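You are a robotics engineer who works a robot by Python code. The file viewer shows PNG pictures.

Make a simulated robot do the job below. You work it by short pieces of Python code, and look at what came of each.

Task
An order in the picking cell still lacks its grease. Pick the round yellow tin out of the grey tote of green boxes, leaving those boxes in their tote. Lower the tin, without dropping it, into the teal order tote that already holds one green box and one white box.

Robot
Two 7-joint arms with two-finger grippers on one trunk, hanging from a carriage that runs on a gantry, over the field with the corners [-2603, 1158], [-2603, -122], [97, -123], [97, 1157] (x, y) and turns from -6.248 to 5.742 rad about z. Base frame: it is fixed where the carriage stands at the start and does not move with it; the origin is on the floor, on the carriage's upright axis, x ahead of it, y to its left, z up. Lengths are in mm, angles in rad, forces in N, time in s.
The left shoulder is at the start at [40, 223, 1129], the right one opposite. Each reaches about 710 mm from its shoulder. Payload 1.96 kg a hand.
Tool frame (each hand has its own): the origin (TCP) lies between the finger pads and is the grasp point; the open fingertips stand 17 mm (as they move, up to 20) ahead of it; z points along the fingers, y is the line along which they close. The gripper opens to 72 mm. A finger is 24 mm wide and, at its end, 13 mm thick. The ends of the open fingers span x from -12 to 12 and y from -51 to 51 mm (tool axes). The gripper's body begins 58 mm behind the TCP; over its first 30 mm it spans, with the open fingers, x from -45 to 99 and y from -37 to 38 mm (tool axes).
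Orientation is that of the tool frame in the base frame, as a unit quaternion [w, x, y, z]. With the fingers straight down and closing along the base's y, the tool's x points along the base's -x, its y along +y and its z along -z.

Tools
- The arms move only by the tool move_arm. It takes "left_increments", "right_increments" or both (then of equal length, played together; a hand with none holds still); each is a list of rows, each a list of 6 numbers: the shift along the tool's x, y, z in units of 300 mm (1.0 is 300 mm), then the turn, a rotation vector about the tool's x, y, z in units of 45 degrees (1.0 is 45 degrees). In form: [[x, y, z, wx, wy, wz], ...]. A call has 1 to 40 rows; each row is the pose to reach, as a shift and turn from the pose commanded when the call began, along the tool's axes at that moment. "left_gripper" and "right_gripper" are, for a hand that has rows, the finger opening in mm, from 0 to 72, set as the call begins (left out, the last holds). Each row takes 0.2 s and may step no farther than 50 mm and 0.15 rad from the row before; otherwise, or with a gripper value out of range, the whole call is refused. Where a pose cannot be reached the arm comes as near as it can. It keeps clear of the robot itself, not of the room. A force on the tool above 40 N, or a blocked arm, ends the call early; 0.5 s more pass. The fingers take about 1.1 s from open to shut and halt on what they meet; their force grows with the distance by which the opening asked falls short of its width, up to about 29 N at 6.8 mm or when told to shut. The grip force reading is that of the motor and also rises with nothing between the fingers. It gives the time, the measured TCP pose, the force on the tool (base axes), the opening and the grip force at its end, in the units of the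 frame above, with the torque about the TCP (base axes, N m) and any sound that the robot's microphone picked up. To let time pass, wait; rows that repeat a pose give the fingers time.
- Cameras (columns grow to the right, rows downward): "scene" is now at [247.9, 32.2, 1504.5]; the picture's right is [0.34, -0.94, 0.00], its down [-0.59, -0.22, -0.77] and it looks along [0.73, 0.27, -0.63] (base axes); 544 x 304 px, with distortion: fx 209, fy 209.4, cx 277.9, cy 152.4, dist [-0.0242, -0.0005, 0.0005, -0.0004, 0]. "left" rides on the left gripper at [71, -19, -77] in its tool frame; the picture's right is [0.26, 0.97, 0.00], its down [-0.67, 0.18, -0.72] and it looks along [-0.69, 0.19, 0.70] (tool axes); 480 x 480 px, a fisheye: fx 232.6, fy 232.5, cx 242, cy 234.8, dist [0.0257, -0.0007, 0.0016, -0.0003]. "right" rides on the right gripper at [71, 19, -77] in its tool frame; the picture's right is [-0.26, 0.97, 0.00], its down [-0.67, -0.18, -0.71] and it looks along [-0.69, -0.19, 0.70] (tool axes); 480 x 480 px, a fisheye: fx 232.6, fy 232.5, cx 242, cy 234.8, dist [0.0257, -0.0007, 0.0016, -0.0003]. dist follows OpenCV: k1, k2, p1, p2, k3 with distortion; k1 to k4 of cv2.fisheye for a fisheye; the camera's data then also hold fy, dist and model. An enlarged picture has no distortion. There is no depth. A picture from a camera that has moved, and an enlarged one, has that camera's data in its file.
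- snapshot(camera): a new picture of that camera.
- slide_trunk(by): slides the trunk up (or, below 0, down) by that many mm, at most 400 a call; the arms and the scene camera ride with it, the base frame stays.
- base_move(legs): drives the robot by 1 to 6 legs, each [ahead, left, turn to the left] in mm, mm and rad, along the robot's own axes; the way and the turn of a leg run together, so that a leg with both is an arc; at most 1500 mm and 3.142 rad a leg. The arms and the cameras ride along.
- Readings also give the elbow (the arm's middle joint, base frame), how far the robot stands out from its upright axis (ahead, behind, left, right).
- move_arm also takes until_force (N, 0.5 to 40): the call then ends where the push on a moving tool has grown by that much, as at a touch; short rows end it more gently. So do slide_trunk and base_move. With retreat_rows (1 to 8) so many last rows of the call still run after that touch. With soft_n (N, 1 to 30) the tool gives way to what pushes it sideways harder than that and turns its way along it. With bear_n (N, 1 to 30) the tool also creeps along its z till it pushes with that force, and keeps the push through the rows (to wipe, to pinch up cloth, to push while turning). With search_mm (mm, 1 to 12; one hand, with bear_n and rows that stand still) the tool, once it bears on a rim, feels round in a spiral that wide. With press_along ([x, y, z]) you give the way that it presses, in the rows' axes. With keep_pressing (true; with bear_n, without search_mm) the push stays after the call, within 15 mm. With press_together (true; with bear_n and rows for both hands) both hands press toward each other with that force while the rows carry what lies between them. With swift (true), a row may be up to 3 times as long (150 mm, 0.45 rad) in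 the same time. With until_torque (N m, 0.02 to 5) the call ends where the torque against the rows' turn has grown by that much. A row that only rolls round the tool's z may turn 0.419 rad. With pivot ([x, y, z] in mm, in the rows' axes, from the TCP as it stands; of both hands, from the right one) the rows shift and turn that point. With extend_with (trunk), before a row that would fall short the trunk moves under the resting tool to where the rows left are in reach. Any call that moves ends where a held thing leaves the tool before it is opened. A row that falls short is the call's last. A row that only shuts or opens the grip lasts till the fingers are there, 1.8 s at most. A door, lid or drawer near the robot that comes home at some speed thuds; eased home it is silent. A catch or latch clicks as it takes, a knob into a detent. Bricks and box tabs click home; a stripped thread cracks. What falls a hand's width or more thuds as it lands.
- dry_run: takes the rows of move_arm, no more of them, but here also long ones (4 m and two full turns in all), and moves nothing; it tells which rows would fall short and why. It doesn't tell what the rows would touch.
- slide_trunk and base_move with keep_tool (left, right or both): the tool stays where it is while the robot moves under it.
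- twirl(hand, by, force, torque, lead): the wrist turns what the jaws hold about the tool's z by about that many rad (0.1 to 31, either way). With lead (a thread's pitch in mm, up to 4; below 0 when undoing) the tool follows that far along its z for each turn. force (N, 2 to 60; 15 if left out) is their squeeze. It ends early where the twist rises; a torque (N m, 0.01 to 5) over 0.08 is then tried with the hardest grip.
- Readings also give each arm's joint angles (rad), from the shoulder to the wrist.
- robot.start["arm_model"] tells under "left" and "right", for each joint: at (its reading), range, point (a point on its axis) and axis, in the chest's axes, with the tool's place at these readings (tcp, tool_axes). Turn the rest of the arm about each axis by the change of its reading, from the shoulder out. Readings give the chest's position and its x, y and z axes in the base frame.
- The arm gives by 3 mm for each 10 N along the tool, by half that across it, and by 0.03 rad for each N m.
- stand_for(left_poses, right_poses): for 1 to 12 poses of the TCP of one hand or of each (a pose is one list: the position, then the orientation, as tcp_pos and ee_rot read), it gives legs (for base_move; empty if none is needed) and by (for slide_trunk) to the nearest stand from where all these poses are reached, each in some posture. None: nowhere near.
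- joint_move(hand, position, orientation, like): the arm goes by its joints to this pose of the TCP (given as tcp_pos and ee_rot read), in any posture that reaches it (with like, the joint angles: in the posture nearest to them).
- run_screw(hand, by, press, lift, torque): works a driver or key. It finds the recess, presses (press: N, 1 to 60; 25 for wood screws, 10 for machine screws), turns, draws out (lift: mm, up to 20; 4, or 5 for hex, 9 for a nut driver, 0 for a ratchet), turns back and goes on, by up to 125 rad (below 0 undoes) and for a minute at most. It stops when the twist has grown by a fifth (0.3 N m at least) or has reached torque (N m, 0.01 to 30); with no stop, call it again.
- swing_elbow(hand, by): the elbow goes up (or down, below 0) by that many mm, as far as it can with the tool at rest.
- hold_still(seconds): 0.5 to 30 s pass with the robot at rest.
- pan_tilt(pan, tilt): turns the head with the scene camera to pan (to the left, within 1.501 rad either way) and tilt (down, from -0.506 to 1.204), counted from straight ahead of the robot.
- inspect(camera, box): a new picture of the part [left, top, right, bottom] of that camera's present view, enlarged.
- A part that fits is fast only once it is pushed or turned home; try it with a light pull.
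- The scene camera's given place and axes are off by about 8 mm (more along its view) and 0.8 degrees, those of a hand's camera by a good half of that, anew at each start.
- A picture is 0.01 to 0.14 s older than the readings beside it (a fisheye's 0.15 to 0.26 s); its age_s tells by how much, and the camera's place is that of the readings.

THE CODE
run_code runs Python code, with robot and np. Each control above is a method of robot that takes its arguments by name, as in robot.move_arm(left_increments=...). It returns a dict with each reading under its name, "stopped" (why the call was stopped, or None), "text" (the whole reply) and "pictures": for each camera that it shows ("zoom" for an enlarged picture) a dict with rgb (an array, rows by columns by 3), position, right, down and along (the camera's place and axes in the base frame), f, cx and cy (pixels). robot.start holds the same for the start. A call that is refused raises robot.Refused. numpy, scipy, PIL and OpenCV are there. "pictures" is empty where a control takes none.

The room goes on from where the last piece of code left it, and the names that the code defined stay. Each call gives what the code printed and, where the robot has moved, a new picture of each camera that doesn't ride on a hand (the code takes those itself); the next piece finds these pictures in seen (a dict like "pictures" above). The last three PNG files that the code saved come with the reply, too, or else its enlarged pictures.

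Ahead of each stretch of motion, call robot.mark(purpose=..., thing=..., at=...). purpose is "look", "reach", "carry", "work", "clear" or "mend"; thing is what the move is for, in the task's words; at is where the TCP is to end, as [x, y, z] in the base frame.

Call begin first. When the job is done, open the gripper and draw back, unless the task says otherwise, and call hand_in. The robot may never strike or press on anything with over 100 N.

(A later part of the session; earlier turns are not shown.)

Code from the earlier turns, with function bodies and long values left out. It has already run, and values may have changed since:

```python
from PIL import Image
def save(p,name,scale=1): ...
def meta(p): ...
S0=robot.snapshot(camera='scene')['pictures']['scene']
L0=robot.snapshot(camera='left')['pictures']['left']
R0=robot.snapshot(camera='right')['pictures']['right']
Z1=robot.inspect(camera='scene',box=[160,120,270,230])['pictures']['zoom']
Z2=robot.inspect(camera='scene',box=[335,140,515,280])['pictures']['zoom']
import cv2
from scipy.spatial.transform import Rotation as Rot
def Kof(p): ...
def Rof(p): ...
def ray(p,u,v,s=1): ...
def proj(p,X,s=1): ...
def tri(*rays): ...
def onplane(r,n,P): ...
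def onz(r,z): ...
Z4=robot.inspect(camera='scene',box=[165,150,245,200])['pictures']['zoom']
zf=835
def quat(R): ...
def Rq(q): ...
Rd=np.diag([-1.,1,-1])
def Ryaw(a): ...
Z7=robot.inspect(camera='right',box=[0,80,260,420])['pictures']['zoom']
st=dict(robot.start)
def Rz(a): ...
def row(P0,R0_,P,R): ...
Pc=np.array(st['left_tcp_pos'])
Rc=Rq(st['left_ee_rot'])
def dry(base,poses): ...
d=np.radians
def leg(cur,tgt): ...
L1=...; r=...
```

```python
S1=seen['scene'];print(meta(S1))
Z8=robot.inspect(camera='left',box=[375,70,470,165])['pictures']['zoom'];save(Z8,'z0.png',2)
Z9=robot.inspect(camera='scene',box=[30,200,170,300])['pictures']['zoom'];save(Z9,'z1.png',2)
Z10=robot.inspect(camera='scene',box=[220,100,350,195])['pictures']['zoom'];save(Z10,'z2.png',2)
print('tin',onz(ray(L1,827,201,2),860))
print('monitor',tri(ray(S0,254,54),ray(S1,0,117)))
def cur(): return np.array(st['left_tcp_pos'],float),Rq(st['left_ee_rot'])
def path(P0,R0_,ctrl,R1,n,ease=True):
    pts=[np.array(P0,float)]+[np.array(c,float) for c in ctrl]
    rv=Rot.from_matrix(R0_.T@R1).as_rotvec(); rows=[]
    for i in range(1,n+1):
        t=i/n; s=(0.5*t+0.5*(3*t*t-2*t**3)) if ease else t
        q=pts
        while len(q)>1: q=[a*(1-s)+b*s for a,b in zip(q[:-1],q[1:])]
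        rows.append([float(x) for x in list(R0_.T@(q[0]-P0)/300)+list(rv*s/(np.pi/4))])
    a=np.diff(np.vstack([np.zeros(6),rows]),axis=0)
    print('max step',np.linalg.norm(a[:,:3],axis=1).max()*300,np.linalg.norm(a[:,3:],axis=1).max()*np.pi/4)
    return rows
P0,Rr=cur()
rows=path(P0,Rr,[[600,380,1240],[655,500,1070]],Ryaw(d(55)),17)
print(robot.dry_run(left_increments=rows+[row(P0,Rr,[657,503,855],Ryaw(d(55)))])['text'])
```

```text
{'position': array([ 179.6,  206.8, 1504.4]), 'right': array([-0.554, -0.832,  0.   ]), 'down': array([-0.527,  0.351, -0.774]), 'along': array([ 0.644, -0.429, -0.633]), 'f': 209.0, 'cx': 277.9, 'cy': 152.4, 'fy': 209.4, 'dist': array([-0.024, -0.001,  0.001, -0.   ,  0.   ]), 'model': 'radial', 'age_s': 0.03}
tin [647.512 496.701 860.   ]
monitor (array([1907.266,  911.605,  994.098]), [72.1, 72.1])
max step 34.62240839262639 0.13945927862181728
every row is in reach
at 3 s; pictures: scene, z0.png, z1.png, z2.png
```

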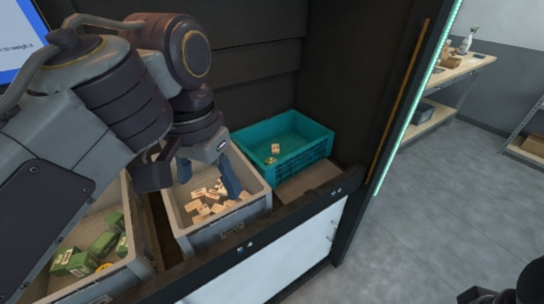

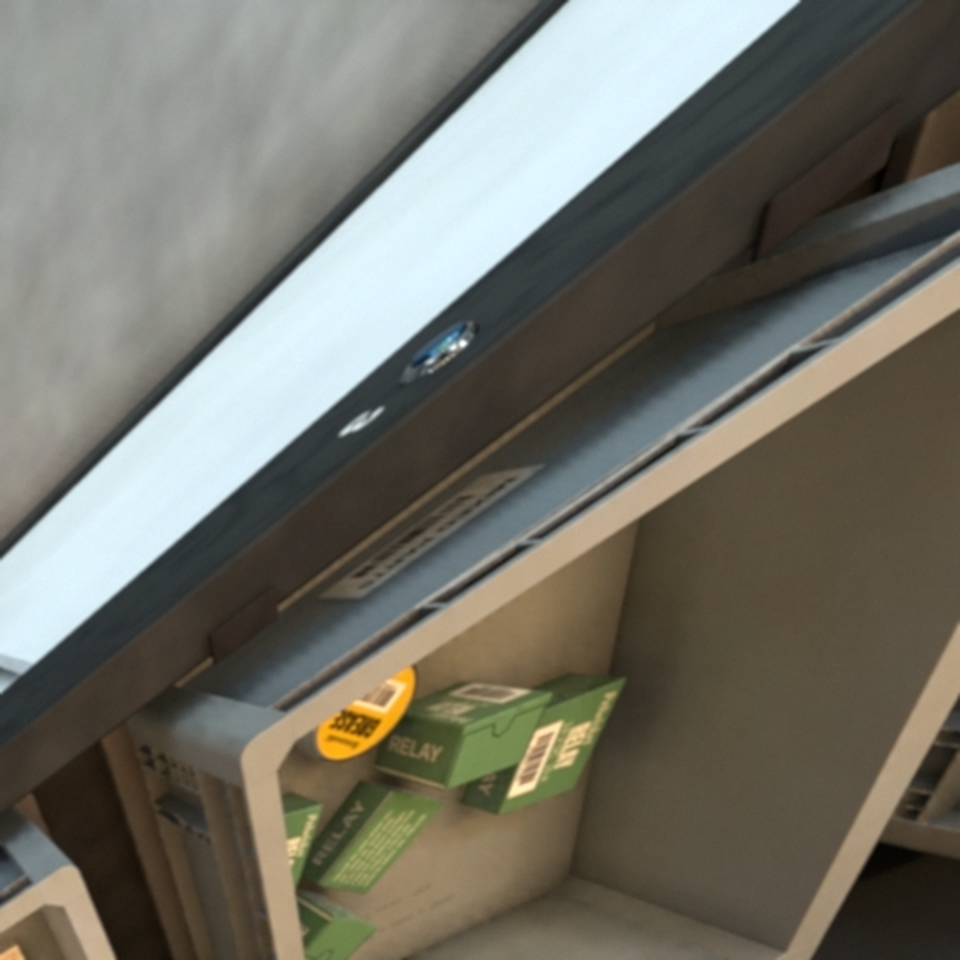

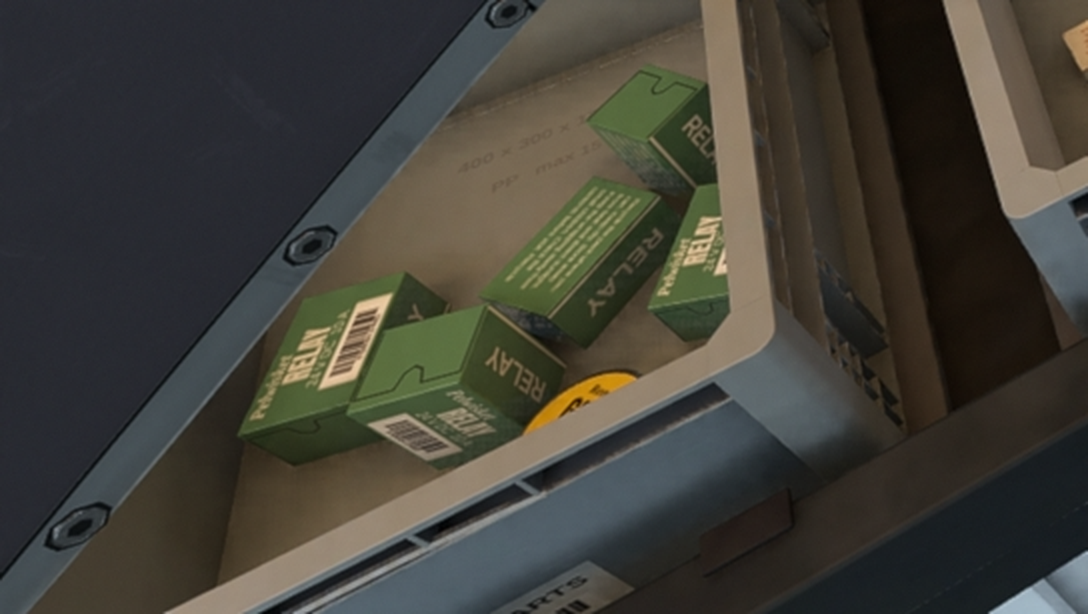

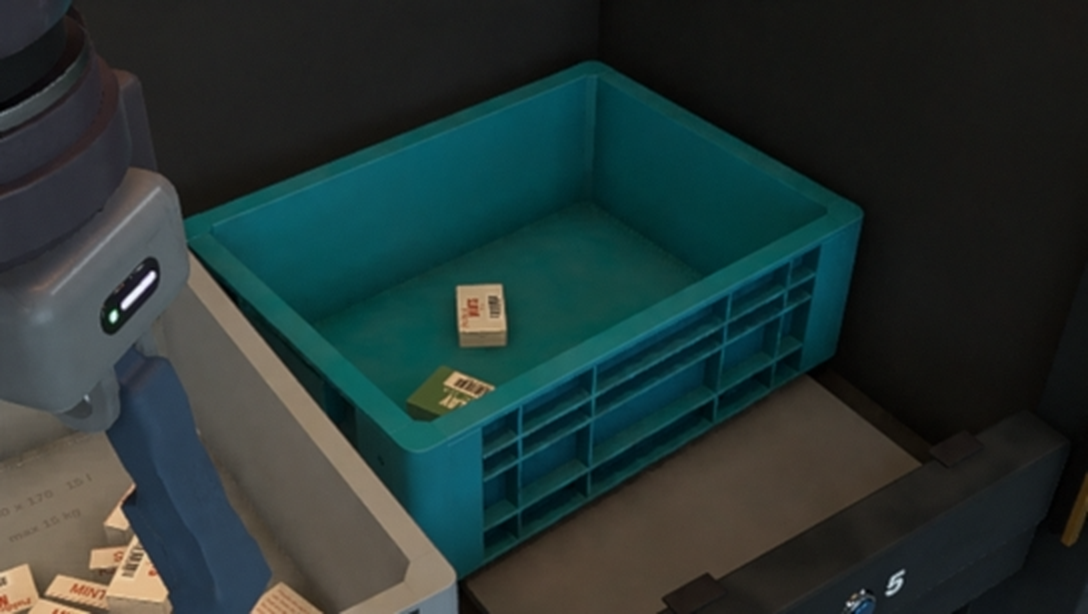

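```python
P0,Rr=cur()
rows=path(P0,Rr,[[620,420,1230],[651,497,1070]],Ryaw(d(55)),17)
robot.mark(purpose='reach',thing='round yellow tin',at=[651,497,1070])
r=robot.move_arm(left_increments=rows); st.update(r); print(r['text'])
L2=robot.snapshot(camera='left')['pictures']['left'];save(L2,'l2.png',2);print(meta(L2))
u,v=proj(L2,[651,497,860])[0]
Z11=robot.inspect(camera='left',box=[int(u-70),int(v-70),int(u+70),int(v+70)])['pictures']['zoom'];save(Z11,'z0.png',2);print(meta(Z11))
```

```text
max step 36.51472371410505 0.13945927862181728
time: 7.0
left_tcp_pos: [650.9, 497.9, 1070.7]
left_ee_rot: [-0.002, -0.461, 0.887, 0.001]
left_contact_force: [-0.4, 0.0, 0.4]
left_ft_torque: [0.02, -0.01, 0.0]
left_width: 71.9
left_finger_force: 0.0
left_joint angles: [2.782, 0.593, -0.639, 1.269, 0.562, -1.168, 0.552]
left_elbow: [393.3, 506.9, 1313.6]
right_tcp_pos: [89.3, 29.1, 1186.5]
right_ee_rot: [0.001, 0.452, 0.892, 0.0]
right_contact_force: [0.7, 0.6, -0.4]
right_ft_torque: [-0.04, 0.02, -0.04]
right_width: 72.2
right_finger_force: 0.0
right_joint angles: [2.96, 0.145, 0.649, 1.658, 1.002, -1.302, -0.358]
right_elbow: [-124.8, 158.6, 1381.4]
left joints allow a turn about the tool's z of: [4.887, -3.142]
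trunk travel left (down, up): [-452.0, 388.0]
robot x, y, heading: [5.5, 385.9, -0.934]
stands out: [383.0, 94.0, 632.0, 308.0]
chest position: [7.9, 387.4, 1128.5]
chest axes: [[0.5909, -0.8068, 0.0], [0.8068, 0.5909, 0.0], [0.0, 0.0, 1.0]]
head pan, tilt: [0.351, 0.686]
{'position': array([ 627.3,  430.4, 1148. ]), 'right': array([-0.94 ,  0.342,  0.004]), 'down': array([0.242, 0.657, 0.714]), 'along': array([ 0.241,  0.672, -0.7  ]), 'f': 232.6, 'cx': 242.0, 'cy': 234.8, 'fy': 232.5, 'dist': array([ 0.026, -0.001,  0.002, -0.   ]), 'model': 'fisheye', 'age_s': 0.23}
{'position': array([ 627.3,  430.4, 1148. ]), 'right': array([-0.94 ,  0.342,  0.004]), 'down': array([0.242, 0.657, 0.714]), 'along': array([ 0.241,  0.672, -0.7  ]), 'f': 524.8, 'cx': 243.1, 'cy': 619.9, 'age_s': 0.23}
at 7 s; pictures: scene, l2.png, z0.png
```

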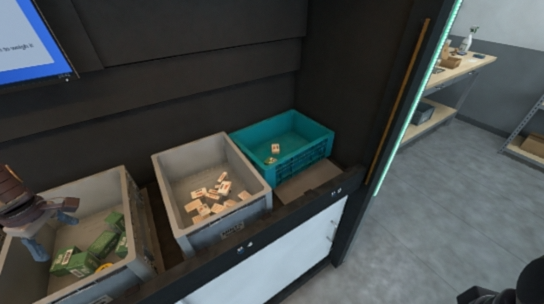

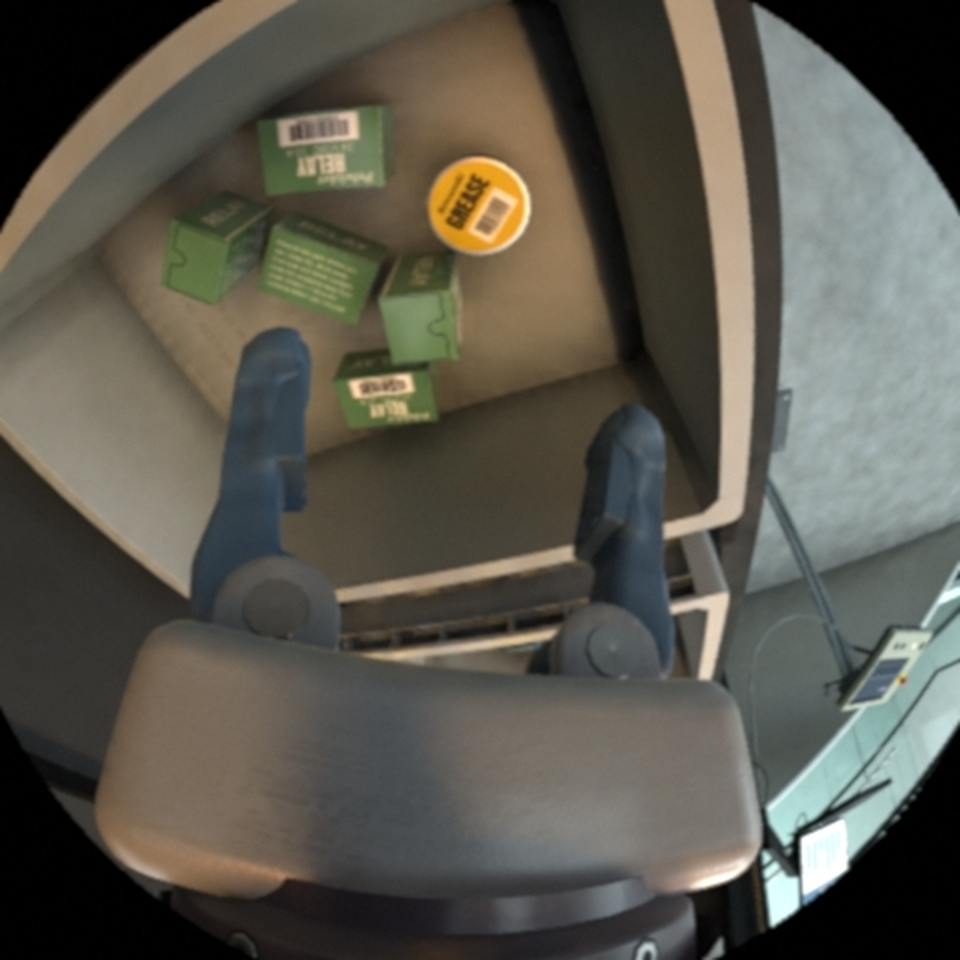

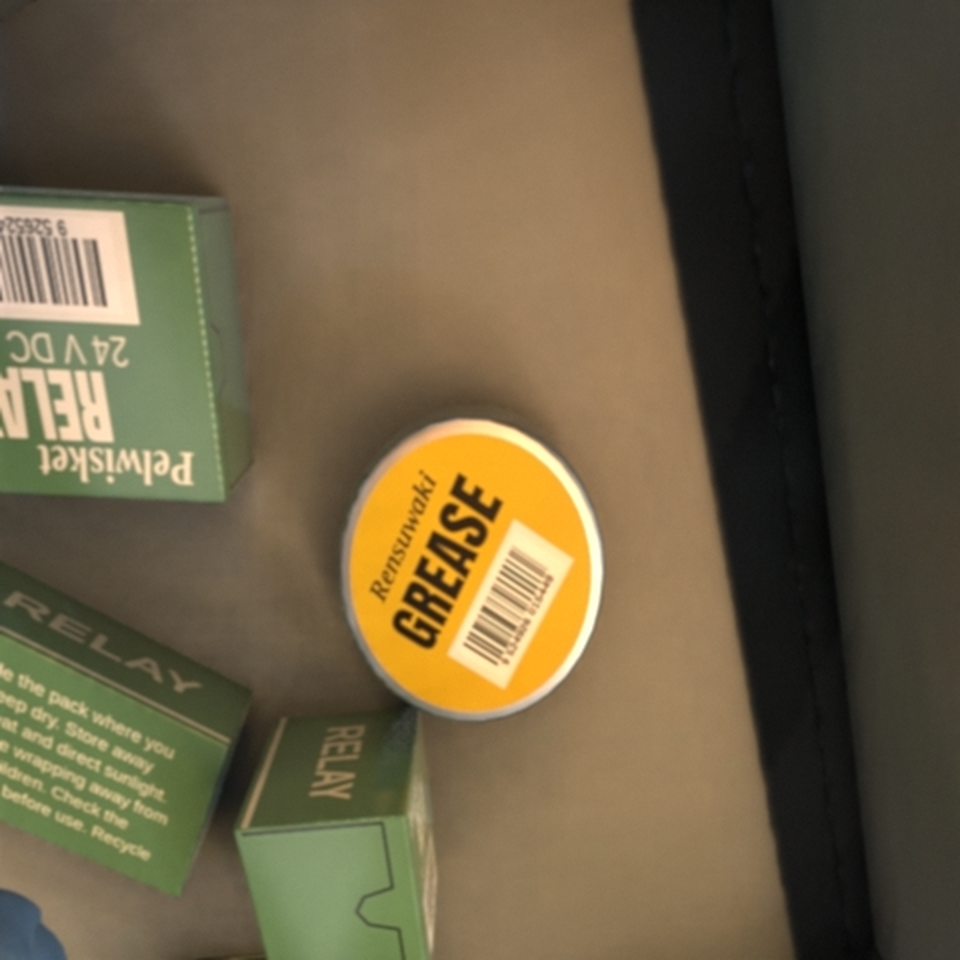

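```python
S2=seen['scene']
Z12=robot.inspect(camera='left',box=[110,40,300,230])['pictures']['zoom'];save(Z12,'z0.png',2)
def circ(P):
    P=np.array(P)[:,:2];A=np.c_[2*P,np.ones(len(P))];s=np.linalg.lstsq(A,(P**2).sum(1),rcond=None)[0]
    return s[:2],2*np.sqrt(s[2]+s[0]**2+s[1]**2)
def yellow(p):
    h=cv2.cvtColor(p['rgb'].astype(np.uint8),cv2.COLOR_RGB2HSV)
    m=((h[...,0]>13)&(h[...,0]<30)&(h[...,1]>160)&(h[...,2]>150)).astype(np.uint8)
    c=max(cv2.findContours(m,cv2.RETR_EXTERNAL,cv2.CHAIN_APPROX_NONE)[0],key=cv2.contourArea)
    return c[:,0,:].astype(float)
c=yellow(Z11)
for z in (850,860,870):
    print(z,'label',circ([onz(ray(Z11,*q),z) for q in c]),'outer',circ([onz(ray(Z11,*q,2),z) for q in ((341,570),(604,570),(472,417),(475,721))]))
print('label corner',tri(ray(Z11,447,655,2),ray(Z4,452,486,2)), tri(ray(Z11,447,655,2),ray(Z8,407,685,2)))
print('G',tri(ray(Z11,416,630,2),ray(Z4,531,465,2)),tri(ray(Z11,416,630,2),ray(Z9,577,404,2)),tri(ray(Z11,416,630,2),ray(Z8,370,727,2)))
print('upright top corner',tri(ray(Z11,236,829,2),ray(Z4,552,262,2),ray(Z9,485,306,2)),tri(ray(Z11,236,829,2),ray(Z8,448,788,2)))
print('upright top corner2',tri(ray(Z11,408,815,2),ray(Z4,464,328,2),ray(Z9,461,380,2)))
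print('upright bottom corner',tri(ray(Z11,279,718,2),ray(Z4,598,405,2),ray(Z9,566,366,2)),tri(ray(Z11,279,718,2),ray(Z8,374,769,2)))
print('box2 bottom',tri(ray(Z11,251,692,2),ray(Z4,622,405,2),ray(Z9,586,347,2)))
print('box2 top',tri(ray(Z11,181,894,2),ray(Z4,582,243,2),ray(Z9,480,295,2)),tri(ray(Z11,181,894,2),ray(Z8,443,801,2)))
print('box3 top',tri(ray(Z11,224,501,2),ray(Z9,647,308,2)),tri(ray(Z11,224,501,2),ray(Z8,323,805,2)))
print('box3',[onz(ray(Z11,*q,2),870) for q in ((224,501),(193,204))])
print('near rim inner',[onz(ray(L2,*q,2),1000) for q in ((668,10),(700,150),(718,300),(720,490))])
print('near rim outer',[onz(ray(L2,*q,2),1000) for q in ((716,10),(744,150),(755,300),(746,490))])
print('right rim inner',[onz(ray(L2,*q,2),1000) for q in ((290,3),(150,100),(10,262))])
print('left rim inner',[onz(ray(L2,*q,2),1000) for q in ((690,515),(560,548),(350,587))])
print('near floor',[onz(ray(Z11,*q,2),835) for q in ((772,10),(878,950),(722,30),(826,850))])
print('monitor',tri(ray(S0,254,54),ray(S2,78,80)))
# top-down map
def ortho(p,z,cx_,cy_,half=120,s=4):
    g=np.arange(-half,half,1/s); X,Y=np.meshgrid(cx_-g,cy_-g,indexing='ij')
    uv=proj(p,np.c_[X.ravel(),Y.ravel(),np.full(X.size,z)]).astype(np.float32).reshape(*X.shape,2)
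    return cv2.remap(p['rgb'].astype(np.uint8),uv[...,0],uv[...,1],cv2.INTER_CUBIC)
Image.fromarray(ortho(Z12,862,651,497)).save('o.png')
Z13=robot.inspect(camera='left',box=[395,82,433,120])['pictures']['zoom'];save(Z13,'z1.png',2)
```

```text
850 label (array([654.583, 496.892]), np.float64(58.75181589090626)) outer (array([653.902, 497.003]), np.float64(64.93052154587191))
860 label (array([653.667, 494.661]), np.float64(56.780278444889646)) outer (array([653.01 , 494.768]), np.float64(62.75164498394043))
870 label (array([652.752, 492.43 ]), np.float64(54.80874099889383)) outer (array([652.117, 492.533]), np.float64(60.57276842200904))
label corner (array([656.966, 512.362, 867.57 ]), [9.6, 9.6]) (array([659.935, 520.182, 847.073]), [11.2, 11.2])
G (array([667.079, 498.558, 869.356]), [1.8, 1.8]) (array([669.362, 496.759, 865.147]), [1.6, 1.6]) (array([669.968, 505.539, 846.212]), [3.2, 3.2])
upright top corner (array([714.823, 512.472, 911.598]), [2.5, 2.3, 1.4]) (array([719.403, 519.187, 897.688]), [4.5, 4.5])
upright top corner2 (array([677.655, 520.832, 912.581]), [0.5, 1.6, 1.8])
upright bottom corner (array([714.667, 511.792, 842.293]), [1.7, 2.2, 1.7]) (array([718.525, 517.509, 827.474]), [3.3, 3.3])
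box2 bottom (array([717.484, 502.378, 844.582]), [2.0, 2.9, 1.8])
box2 top (array([748.2  , 530.85 , 883.923]), [1.7, 2.3, 2.3]) (array([760.557, 543.95 , 856.816]), [3.5, 3.5])
box3 top (array([695.819, 458.755, 877.798]), [0.5, 0.5]) (array([696.013, 462.121, 867.857]), [3.7, 3.7])
box3 [array([698.028, 459.142, 870.   ]), array([679.821, 416.277, 870.   ])]
near rim inner [array([ 568.254,  418.714, 1000.   ]), array([ 568.266,  463.433, 1000.   ]), array([ 568.38 ,  518.816, 1000.   ]), array([ 568.278,  628.952, 1000.   ])]
near rim outer [array([ 553.299,  420.317, 1000.   ]), array([ 552.84 ,  465.758, 1000.   ]), array([ 552.924,  522.335, 1000.   ]), array([ 552.802,  635.004, 1000.   ])]
right rim inner [array([ 665.733,  380.265, 1000.   ]), array([ 720.324,  379.469, 1000.   ]), array([ 826.091,  381.959, 1000.   ])]
left rim inner [array([ 585.29 ,  644.136, 1000.   ]), array([ 659.945,  645.943, 1000.   ]), array([ 797.488,  644.563, 1000.   ])]
near floor [array([566.677, 429.497, 835.   ]), array([565.818, 646.408, 835.   ]), array([576.294, 428.717, 835.   ]), array([577.814, 605.304, 835.   ])]
monitor (array([ 870.873,  338.95 , 1328.808]), [3.8, 3.8])
at 7 s; pictures: z0.png, o.png, z1.png
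```

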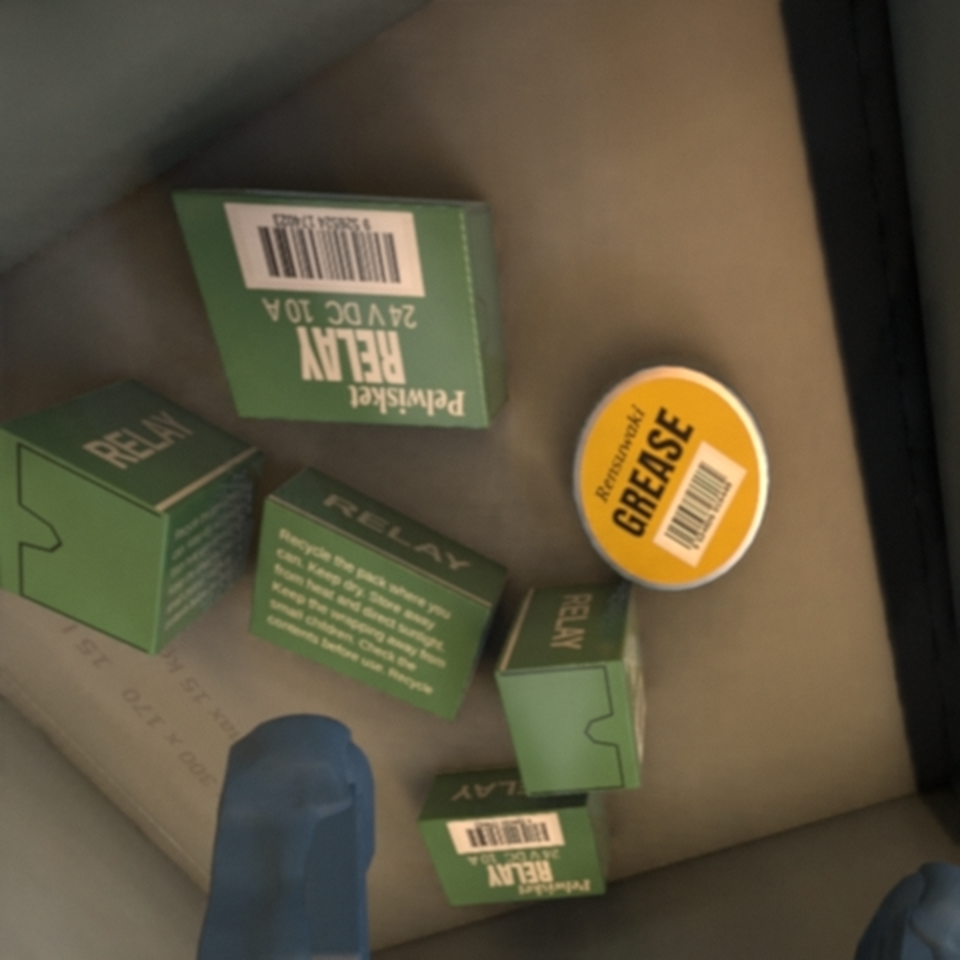

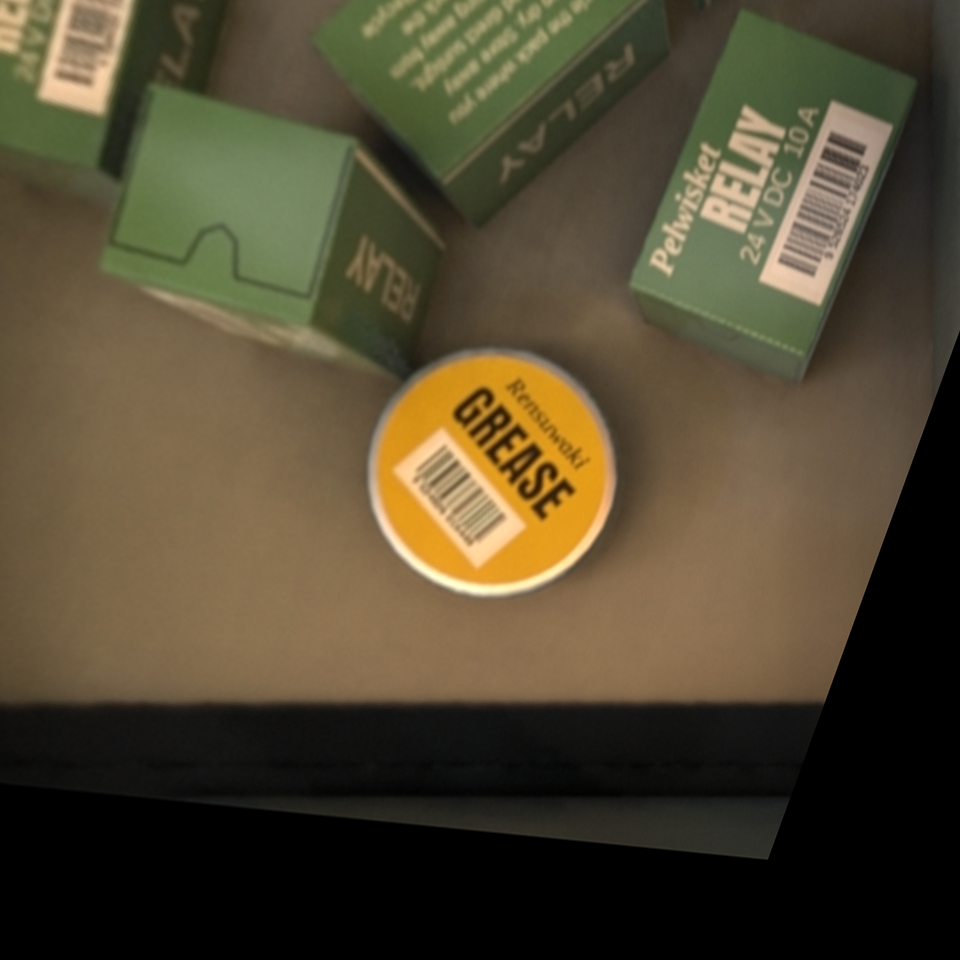

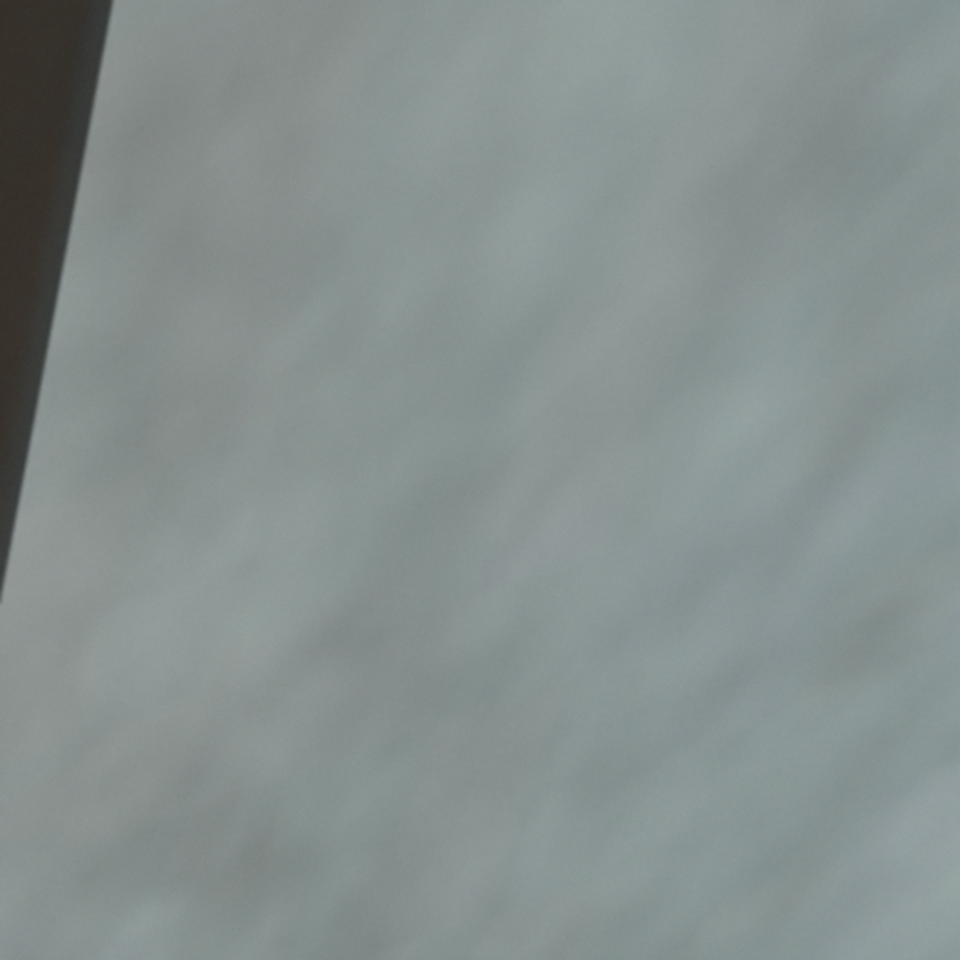

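```python
Z14=robot.inspect(camera='left',box=[95,120,345,370])['pictures']['zoom'];save(Z14,'z0.png',2)
Z15=robot.inspect(camera='scene',box=[0,170,110,270])['pictures']['zoom']
P2,R2=cur()
im=cv2.resize(Z15['rgb'].astype(np.uint8),None,fx=2,fy=2,interpolation=cv2.INTER_CUBIC)
for t in ([0,0,0],[0,43,17],[0,-43,17],[71,-19,-77],[97,-26,-84]):
    u,v=proj(Z15,P2+R2@np.array(t,float),2)[0];cv2.circle(im,(int(u),int(v)),3,(255,0,0),-1)
Image.fromarray(im).save('z1.png')
im=cv2.resize(Z1['rgb'].astype(np.uint8),None,fx=2,fy=2,interpolation=cv2.INTER_CUBIC)
im=(255*(im/255.)**0.6).astype(np.uint8)
Ps=np.array(robot.start['left_tcp_pos'])
for t in ([0,0,0],[0,43,17],[0,-43,17],[71,-19,-77],[97,-26,-84]):
    u,v=proj(Z1,Ps+Rd@np.array(t,float),2)[0];cv2.circle(im,(int(u),int(v)),3,(255,0,0),-1)
Image.fromarray(im).save('z2.png')
```

```text
at 7 s; pictures: z0.png, z1.png, z2.png
```

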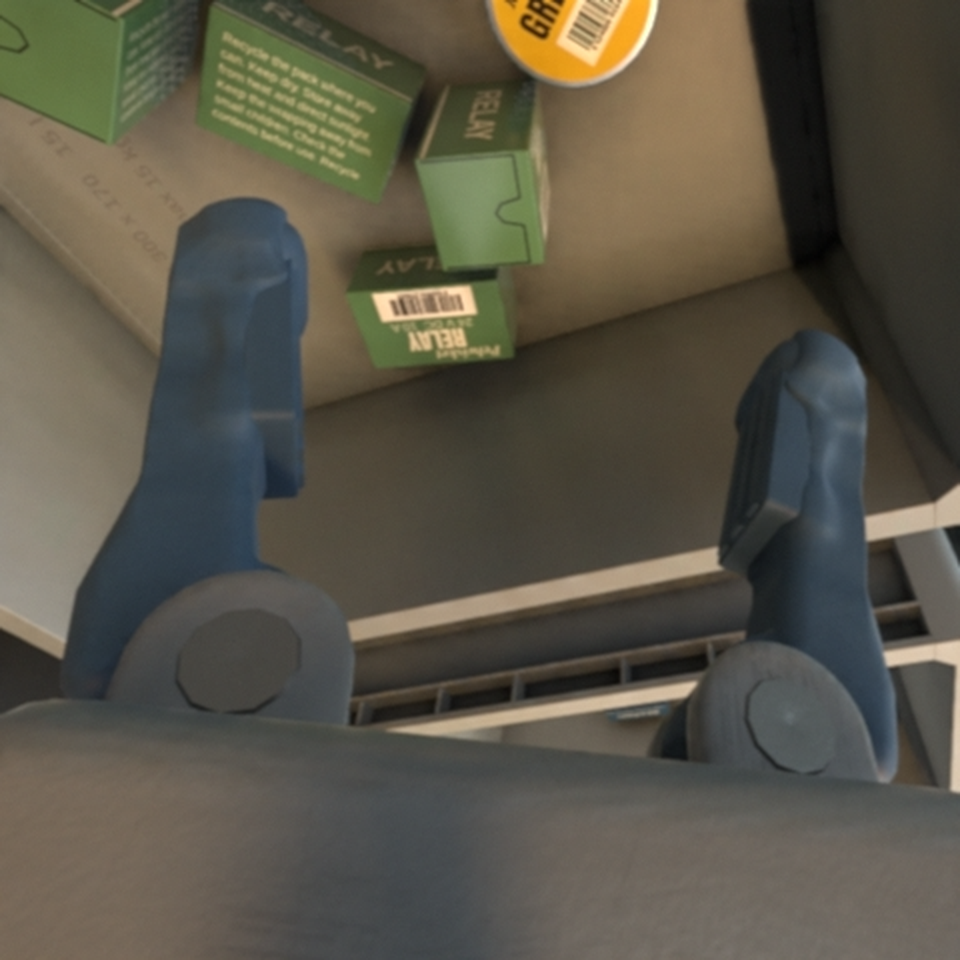

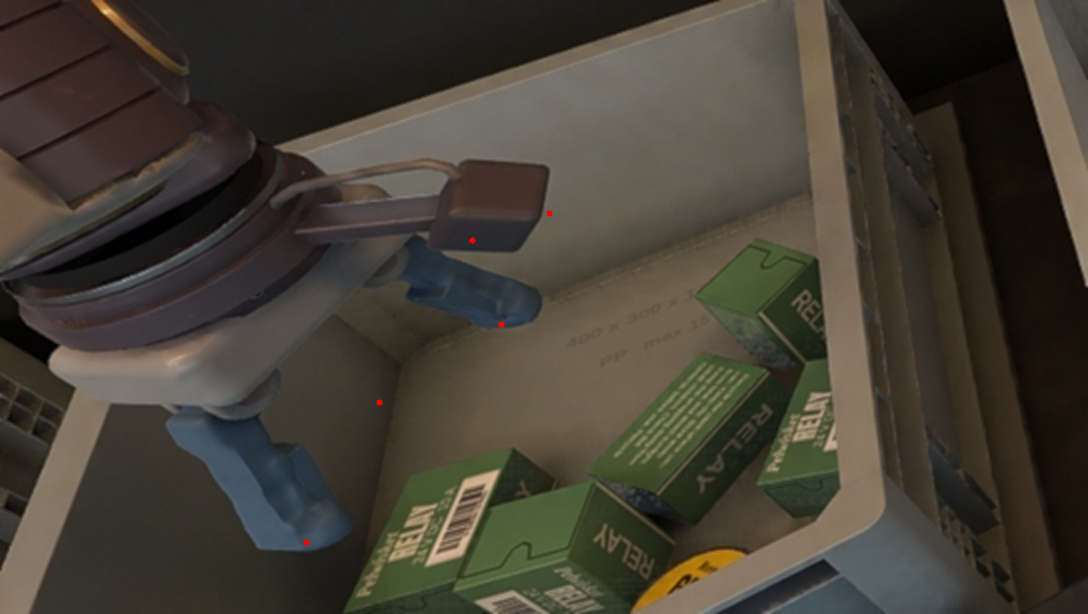

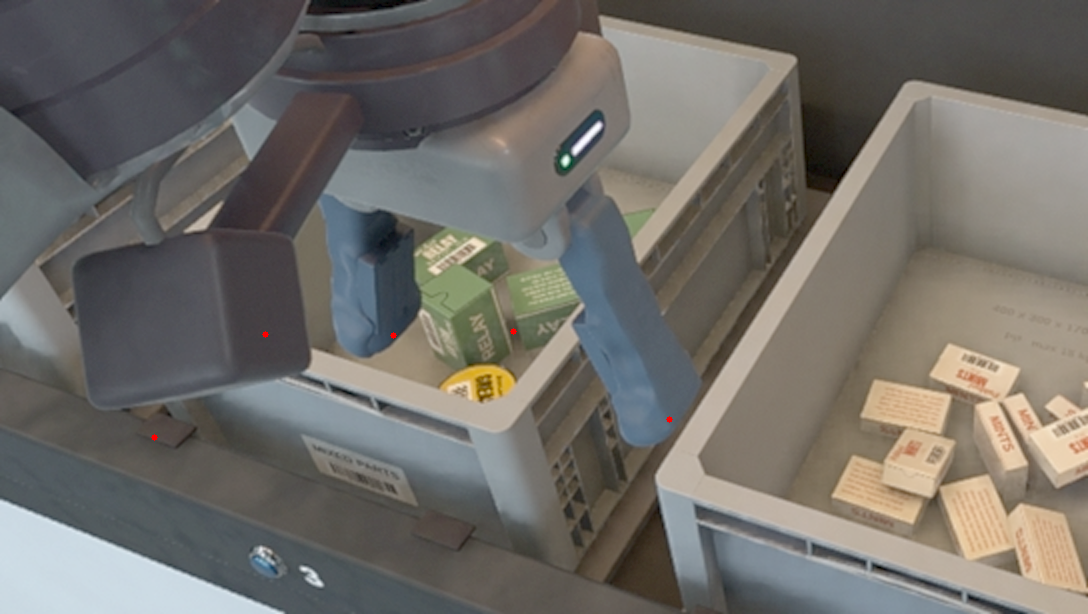

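```python
from scipy.optimize import least_squares
def tray(p,P,R,u,v,s=2):
    o,dd=ray(p,u,v,s);return R.T@(o-P),R.T@dd
pairs=[((296,414),(774,502)),((298,496),(721,566)),((239,660),(792,724))]
ns=[]
for a,b in pairs:
    ra=tray(Z14,P2,R2,*a);rb=tray(Z14,P2,R2,*b)
    n=np.cross(ra[1],rb[1]);n/=np.linalg.norm(n);ns.append(n)
    ka=ra[1]/np.hypot(ra[1][0],ra[1][2]);kb=rb[1]/np.hypot(rb[1][0],rb[1][2])
    rho=72/(kb[1]-ka[1])
    print('cam',ra[0],'n',n,'A',ra[0]+rho*ka,'B',rb[0]+rho*kb)
    for x in (-8,8,14): print('   x',x,onplane(ra,[1,0,0],[x,0,0]),onplane(rb,[1,0,0],[x,0,0]))
# vertical vanishing point from box edges in Z12
edges=[((531,588),(496,672)),((130,380),(0,432)),((261,451),(166,514)),((509,393),(488,427)),((487,201),(459,205)),((509,568),(494,607)),((306,467),(268,500))]
N=np.array([np.cross(ray(Z12,*a,2)[1],ray(Z12,*b,2)[1]) for a,b in edges])
print('vertical',np.linalg.svd(N)[2][-1])
Za=robot.inspect(camera='left',box=[100,155,200,270])['pictures']['zoom']
Zb=robot.inspect(camera='left',box=[260,190,360,300])['pictures']['zoom']
for nm,p in (('za.png',Za),('zb.png',Zb)):
    im=cv2.resize(p['rgb'].astype(np.uint8),None,fx=2,fy=2,interpolation=cv2.INTER_CUBIC)
    im=(255*(im/255.)**0.7).astype(np.uint8)
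    for sy in (-1,1):
        for x in (-8,8):
            for z in (-15,0,15):
                u,v=proj(p,P2+R2@np.array([x,36*sy,z],float),2)[0];cv2.circle(im,(int(u),int(v)),3,(255,0,0) if x>0 else (255,255,0),-1)
    Image.fromarray(im).save(nm)
```

```text
cam [ 69.007 -19.195 -77.189] n [-0.675 -0.005 -0.738] A [ -5.718 -39.821  -8.688] B [-5.962 32.179 -8.955]
   x -8 [ -8.    -40.451  -6.597] [-8.    33.576 -7.1  ]
   x 8 [  8.    -36.034 -21.264] [  8.     22.611 -21.663]
   x 14 [ 14.    -34.378 -26.764] [ 14.     18.5   -27.124]
cam [ 69.007 -19.195 -77.189] n [-0.591 -0.007 -0.807] A [-25.387 -40.2    -7.846] B [-25.702  31.8    -8.277]
   x -8 [ -8.    -36.331 -20.618] [ -8.     22.268 -21.157]
   x 8 [  8.    -32.771 -32.372] [  8.     13.653 -32.799]
   x 14 [ 14.    -31.436 -36.78 ] [ 14.     10.422 -37.165]
cam [ 69.007 -19.195 -77.189] n [-0.406 -0.001 -0.914] A [-16.699 -38.155 -39.075] B [-16.742  33.845 -39.173]
   x -8 [ -8.    -36.231 -42.944] [ -8.     28.437 -43.048]
   x 8 [  8.    -32.691 -50.059] [  8.     18.541 -50.142]
   x 14 [ 14.    -31.364 -52.727] [ 14.     14.829 -52.802]
vertical [0.026 0.009 1.   ]
at 7 s; pictures: za.png, zb.png
```

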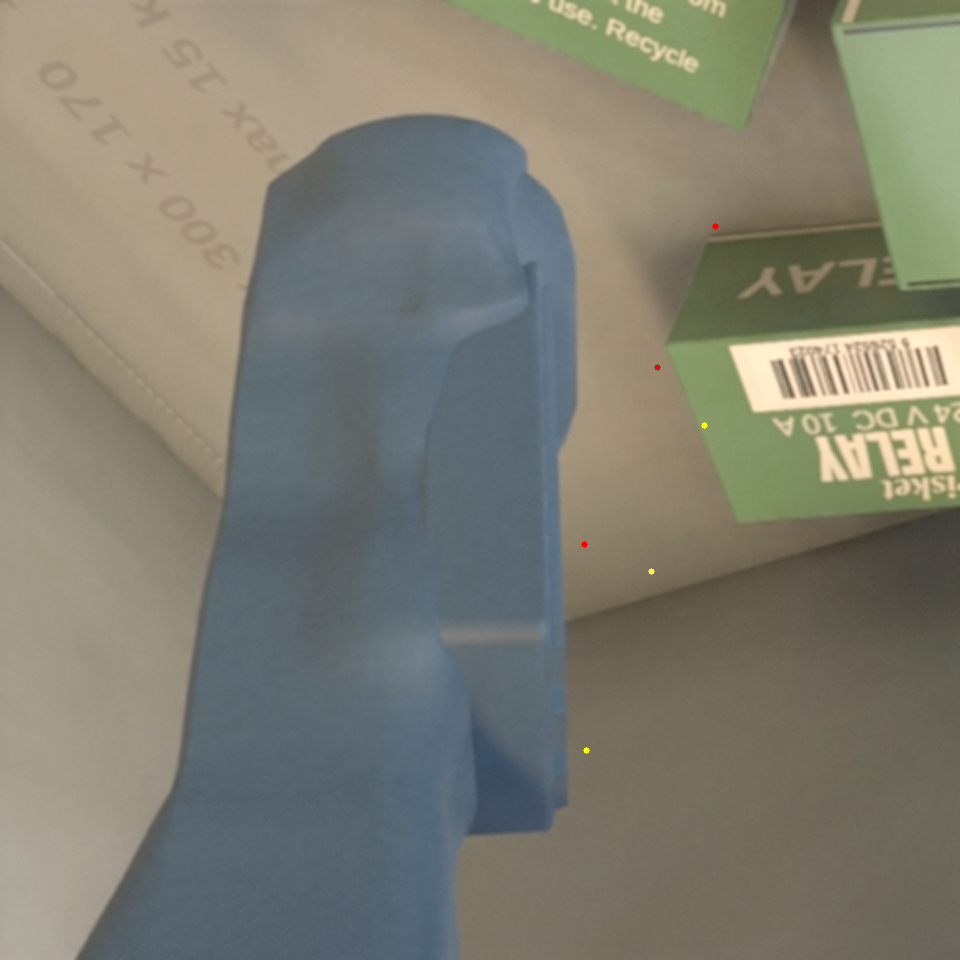

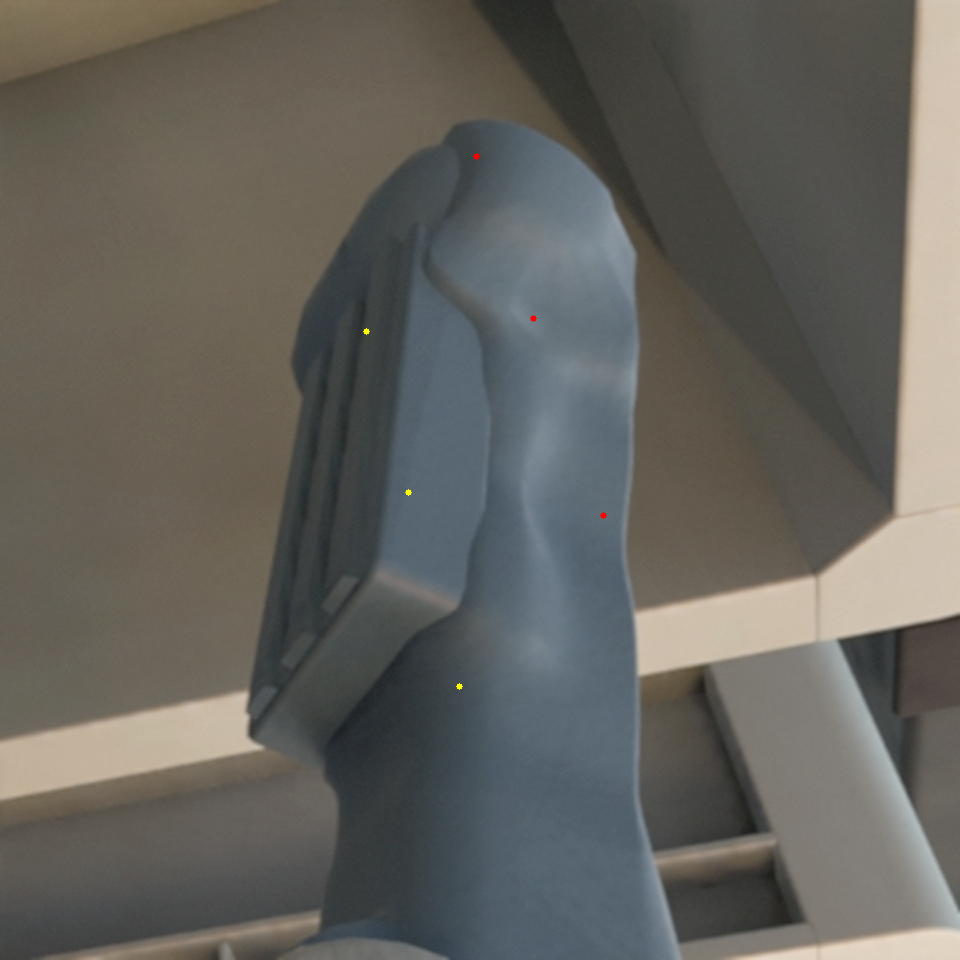

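```python
def sym(a,b,sep):
    ra=tray(Za,P2,R2,*a);rb=tray(Zb,P2,R2,*b)
    ka=ra[1]/np.hypot(ra[1][0],ra[1][2]);kb=rb[1]/np.hypot(rb[1][0],rb[1][2])
    rho=sep/(kb[1]-ka[1]);A=ra[0]+rho*ka;B=rb[0]+rho*kb
    n=np.cross(ra[1],rb[1]);n/=np.linalg.norm(n)
    print(sep,A,B,'mid',(A+B)/2,'n',n)
sym((268,186),(636,258),102);sym((268,186),(636,258),100)
for s in (70,72,74): sym((535,265),(418,225),s)
for s in (58,60,62): sym((548,632),(378,568),s);sym((551,828),(249,736),s)
sym((577,330),(330,270),72)
```

```text
102 [  9.963 -58.377   6.131] [ 9.547 43.623  5.834] mid [ 9.755 -7.377  5.983] n [-0.815 -0.005 -0.58 ]
100 [ 11.121 -57.609   4.497] [10.712 42.391  4.206] mid [10.916 -7.609  4.352] n [-0.815 -0.005 -0.58 ]
70 [ 11.867 -42.915   1.624] [11.667 27.085  1.479] mid [11.767 -7.915  1.552] n [-0.809 -0.004 -0.588]
72 [ 10.235 -43.593   3.876] [10.029 28.407  3.727] mid [10.132 -7.593  3.801] n [-0.809 -0.004 -0.588]
74 [  8.602 -44.271   6.128] [ 8.391 29.729  5.974] mid [ 8.497 -7.271  6.051] n [-0.809 -0.004 -0.588]
58 [  7.816 -36.062 -21.088] [  7.688  21.938 -21.228] mid [  7.752  -7.062 -21.158] n [-0.675 -0.003 -0.738]
58 [ -7.555 -36.286 -20.98 ] [ -7.656  21.714 -21.117] mid [ -7.606  -7.286 -21.049] n [-0.591 -0.003 -0.806]
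60 [  5.706 -36.644 -19.153] [  5.573  23.356 -19.298] mid [  5.64   -6.644 -19.226] n [-0.675 -0.003 -0.738]
60 [-10.195 -36.875 -19.042] [-10.3    23.125 -19.184] mid [-10.247  -6.875 -19.113] n [-0.591 -0.003 -0.806]
62 [  3.596 -37.225 -17.218] [  3.459  24.775 -17.368] mid [  3.528  -6.225 -17.293] n [-0.675 -0.003 -0.738]
62 [-12.835 -37.464 -17.103] [-12.943  24.536 -17.25 ] mid [-12.889  -6.464 -17.177] n [-0.591 -0.003 -0.806]
72 [  0.851 -43.338  11.046] [ 0.145 28.662 10.497] mid [ 0.498 -7.338 10.771] n [-0.79  -0.012 -0.613]
at 7 s; pictures: none, as the robot has not moved
```

```python
def fix(p,R):
    q=dict(p);q['position']=np.array(p['position'])+R@np.array([0,7.4,0]);return q
P0,Rr=cur()
rows=path(P0,Rr,[[647,499,990],[647.5,498.5,905]],Ryaw(d(78)),11)
dr=robot.dry_run(left_increments=rows+[row(P0,Rr,[647.5,498,855],Ryaw(d(78)))])['text'];print(dr)
if 'every row' in dr:
    robot.mark(purpose='reach',thing='round yellow tin',at=[647.5,498,860])
    r=robot.move_arm(left_increments=rows); st.update(r); print(r['text'])
    P3,R3=cur()
    L3=fix(robot.snapshot(camera='left')['pictures']['left'],R3);save(L3,'l3.png',2)
    u,v=proj(L3,[647.5,498,865])[0]
    Z16=fix(robot.inspect(camera='left',box=[int(u-110),int(v-100),int(u+110),int(v+120)])['pictures']['zoom'],R3);save(Z16,'z0.png',2);print(meta(Z16))
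    c3=yellow(Z16);Z11f=fix(Z11,R2)
    for z in (855,860,865,870):
        print(z,circ([onz(ray(Z11f,*q),z) for q in c]),circ([onz(ray(Z16,*q),z) for q in c3]))
    Z17=robot.inspect(camera='scene',box=[20,190,170,300])['pictures']['zoom'];save(Z17,'z1.png',2)
```

```text
max step 18.802502383140215 0.04569352546748062
every row is in reach
time: 9.8
left_tcp_pos: [649.8, 498.5, 904.9]
left_ee_rot: [0.001, -0.63, 0.777, -0.001]
left_contact_force: [0.2, -0.8, 0.6]
left_ft_torque: [0.0, -0.02, 0.0]
left_width: 71.9
left_finger_force: 0.1
left_joint angles: [2.601, 0.932, -0.408, 1.37, 0.593, -0.705, 0.967]
left_elbow: [440.8, 535.9, 1241.1]
right_tcp_pos: [89.4, 29.1, 1186.5]
right_ee_rot: [0.001, 0.452, 0.892, 0.0]
right_contact_force: [0.4, 0.0, -0.5]
right_ft_torque: [-0.02, 0.02, 0.0]
right_width: 72.2
right_finger_force: 0.1
right_joint angles: [2.96, 0.145, 0.649, 1.658, 1.002, -1.304, -0.358]
right_elbow: [-124.8, 158.6, 1381.4]
left joints allow a turn about the tool's z of: [5.236, -2.443]
trunk travel left (down, up): [-452.0, 388.0]
robot x, y, heading: [5.5, 385.9, -0.934]
stands out: [383.0, 94.0, 628.0, 308.0]
chest position: [7.9, 387.4, 1128.5]
chest axes: [[0.5909, -0.8067, 0.0], [0.8067, 0.5909, 0.0], [0.0, 0.0, 1.0]]
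head pan, tilt: [0.351, 0.686]
{'position': array([645.86 , 426.73 , 982.379]), 'right': array([-0.998, -0.056, -0.003]), 'down': array([-0.042,  0.699,  0.714]), 'along': array([-0.038,  0.713, -0.7  ]), 'f': 394.9, 'cx': 265.7, 'cy': 357.7, 'age_s': 0.241}
855 (array([648.071, 500.035]), np.float64(57.771329328448005)) (array([647.759, 500.742]), np.float64(55.91003950371313))
860 (array([647.614, 498.92 ]), np.float64(56.78556060546389)) (array([647.684, 497.837]), np.float64(53.71540945032138))
865 (array([647.156, 497.804]), np.float64(55.79979188244844)) (array([647.61 , 494.932]), np.float64(51.52077939694799))
870 (array([646.698, 496.688]), np.float64(54.81402315946581)) (array([647.535, 492.027]), np.float64(49.326149343585946))
at 10 s; pictures: scene, l3.png, z0.png, z1.png
```

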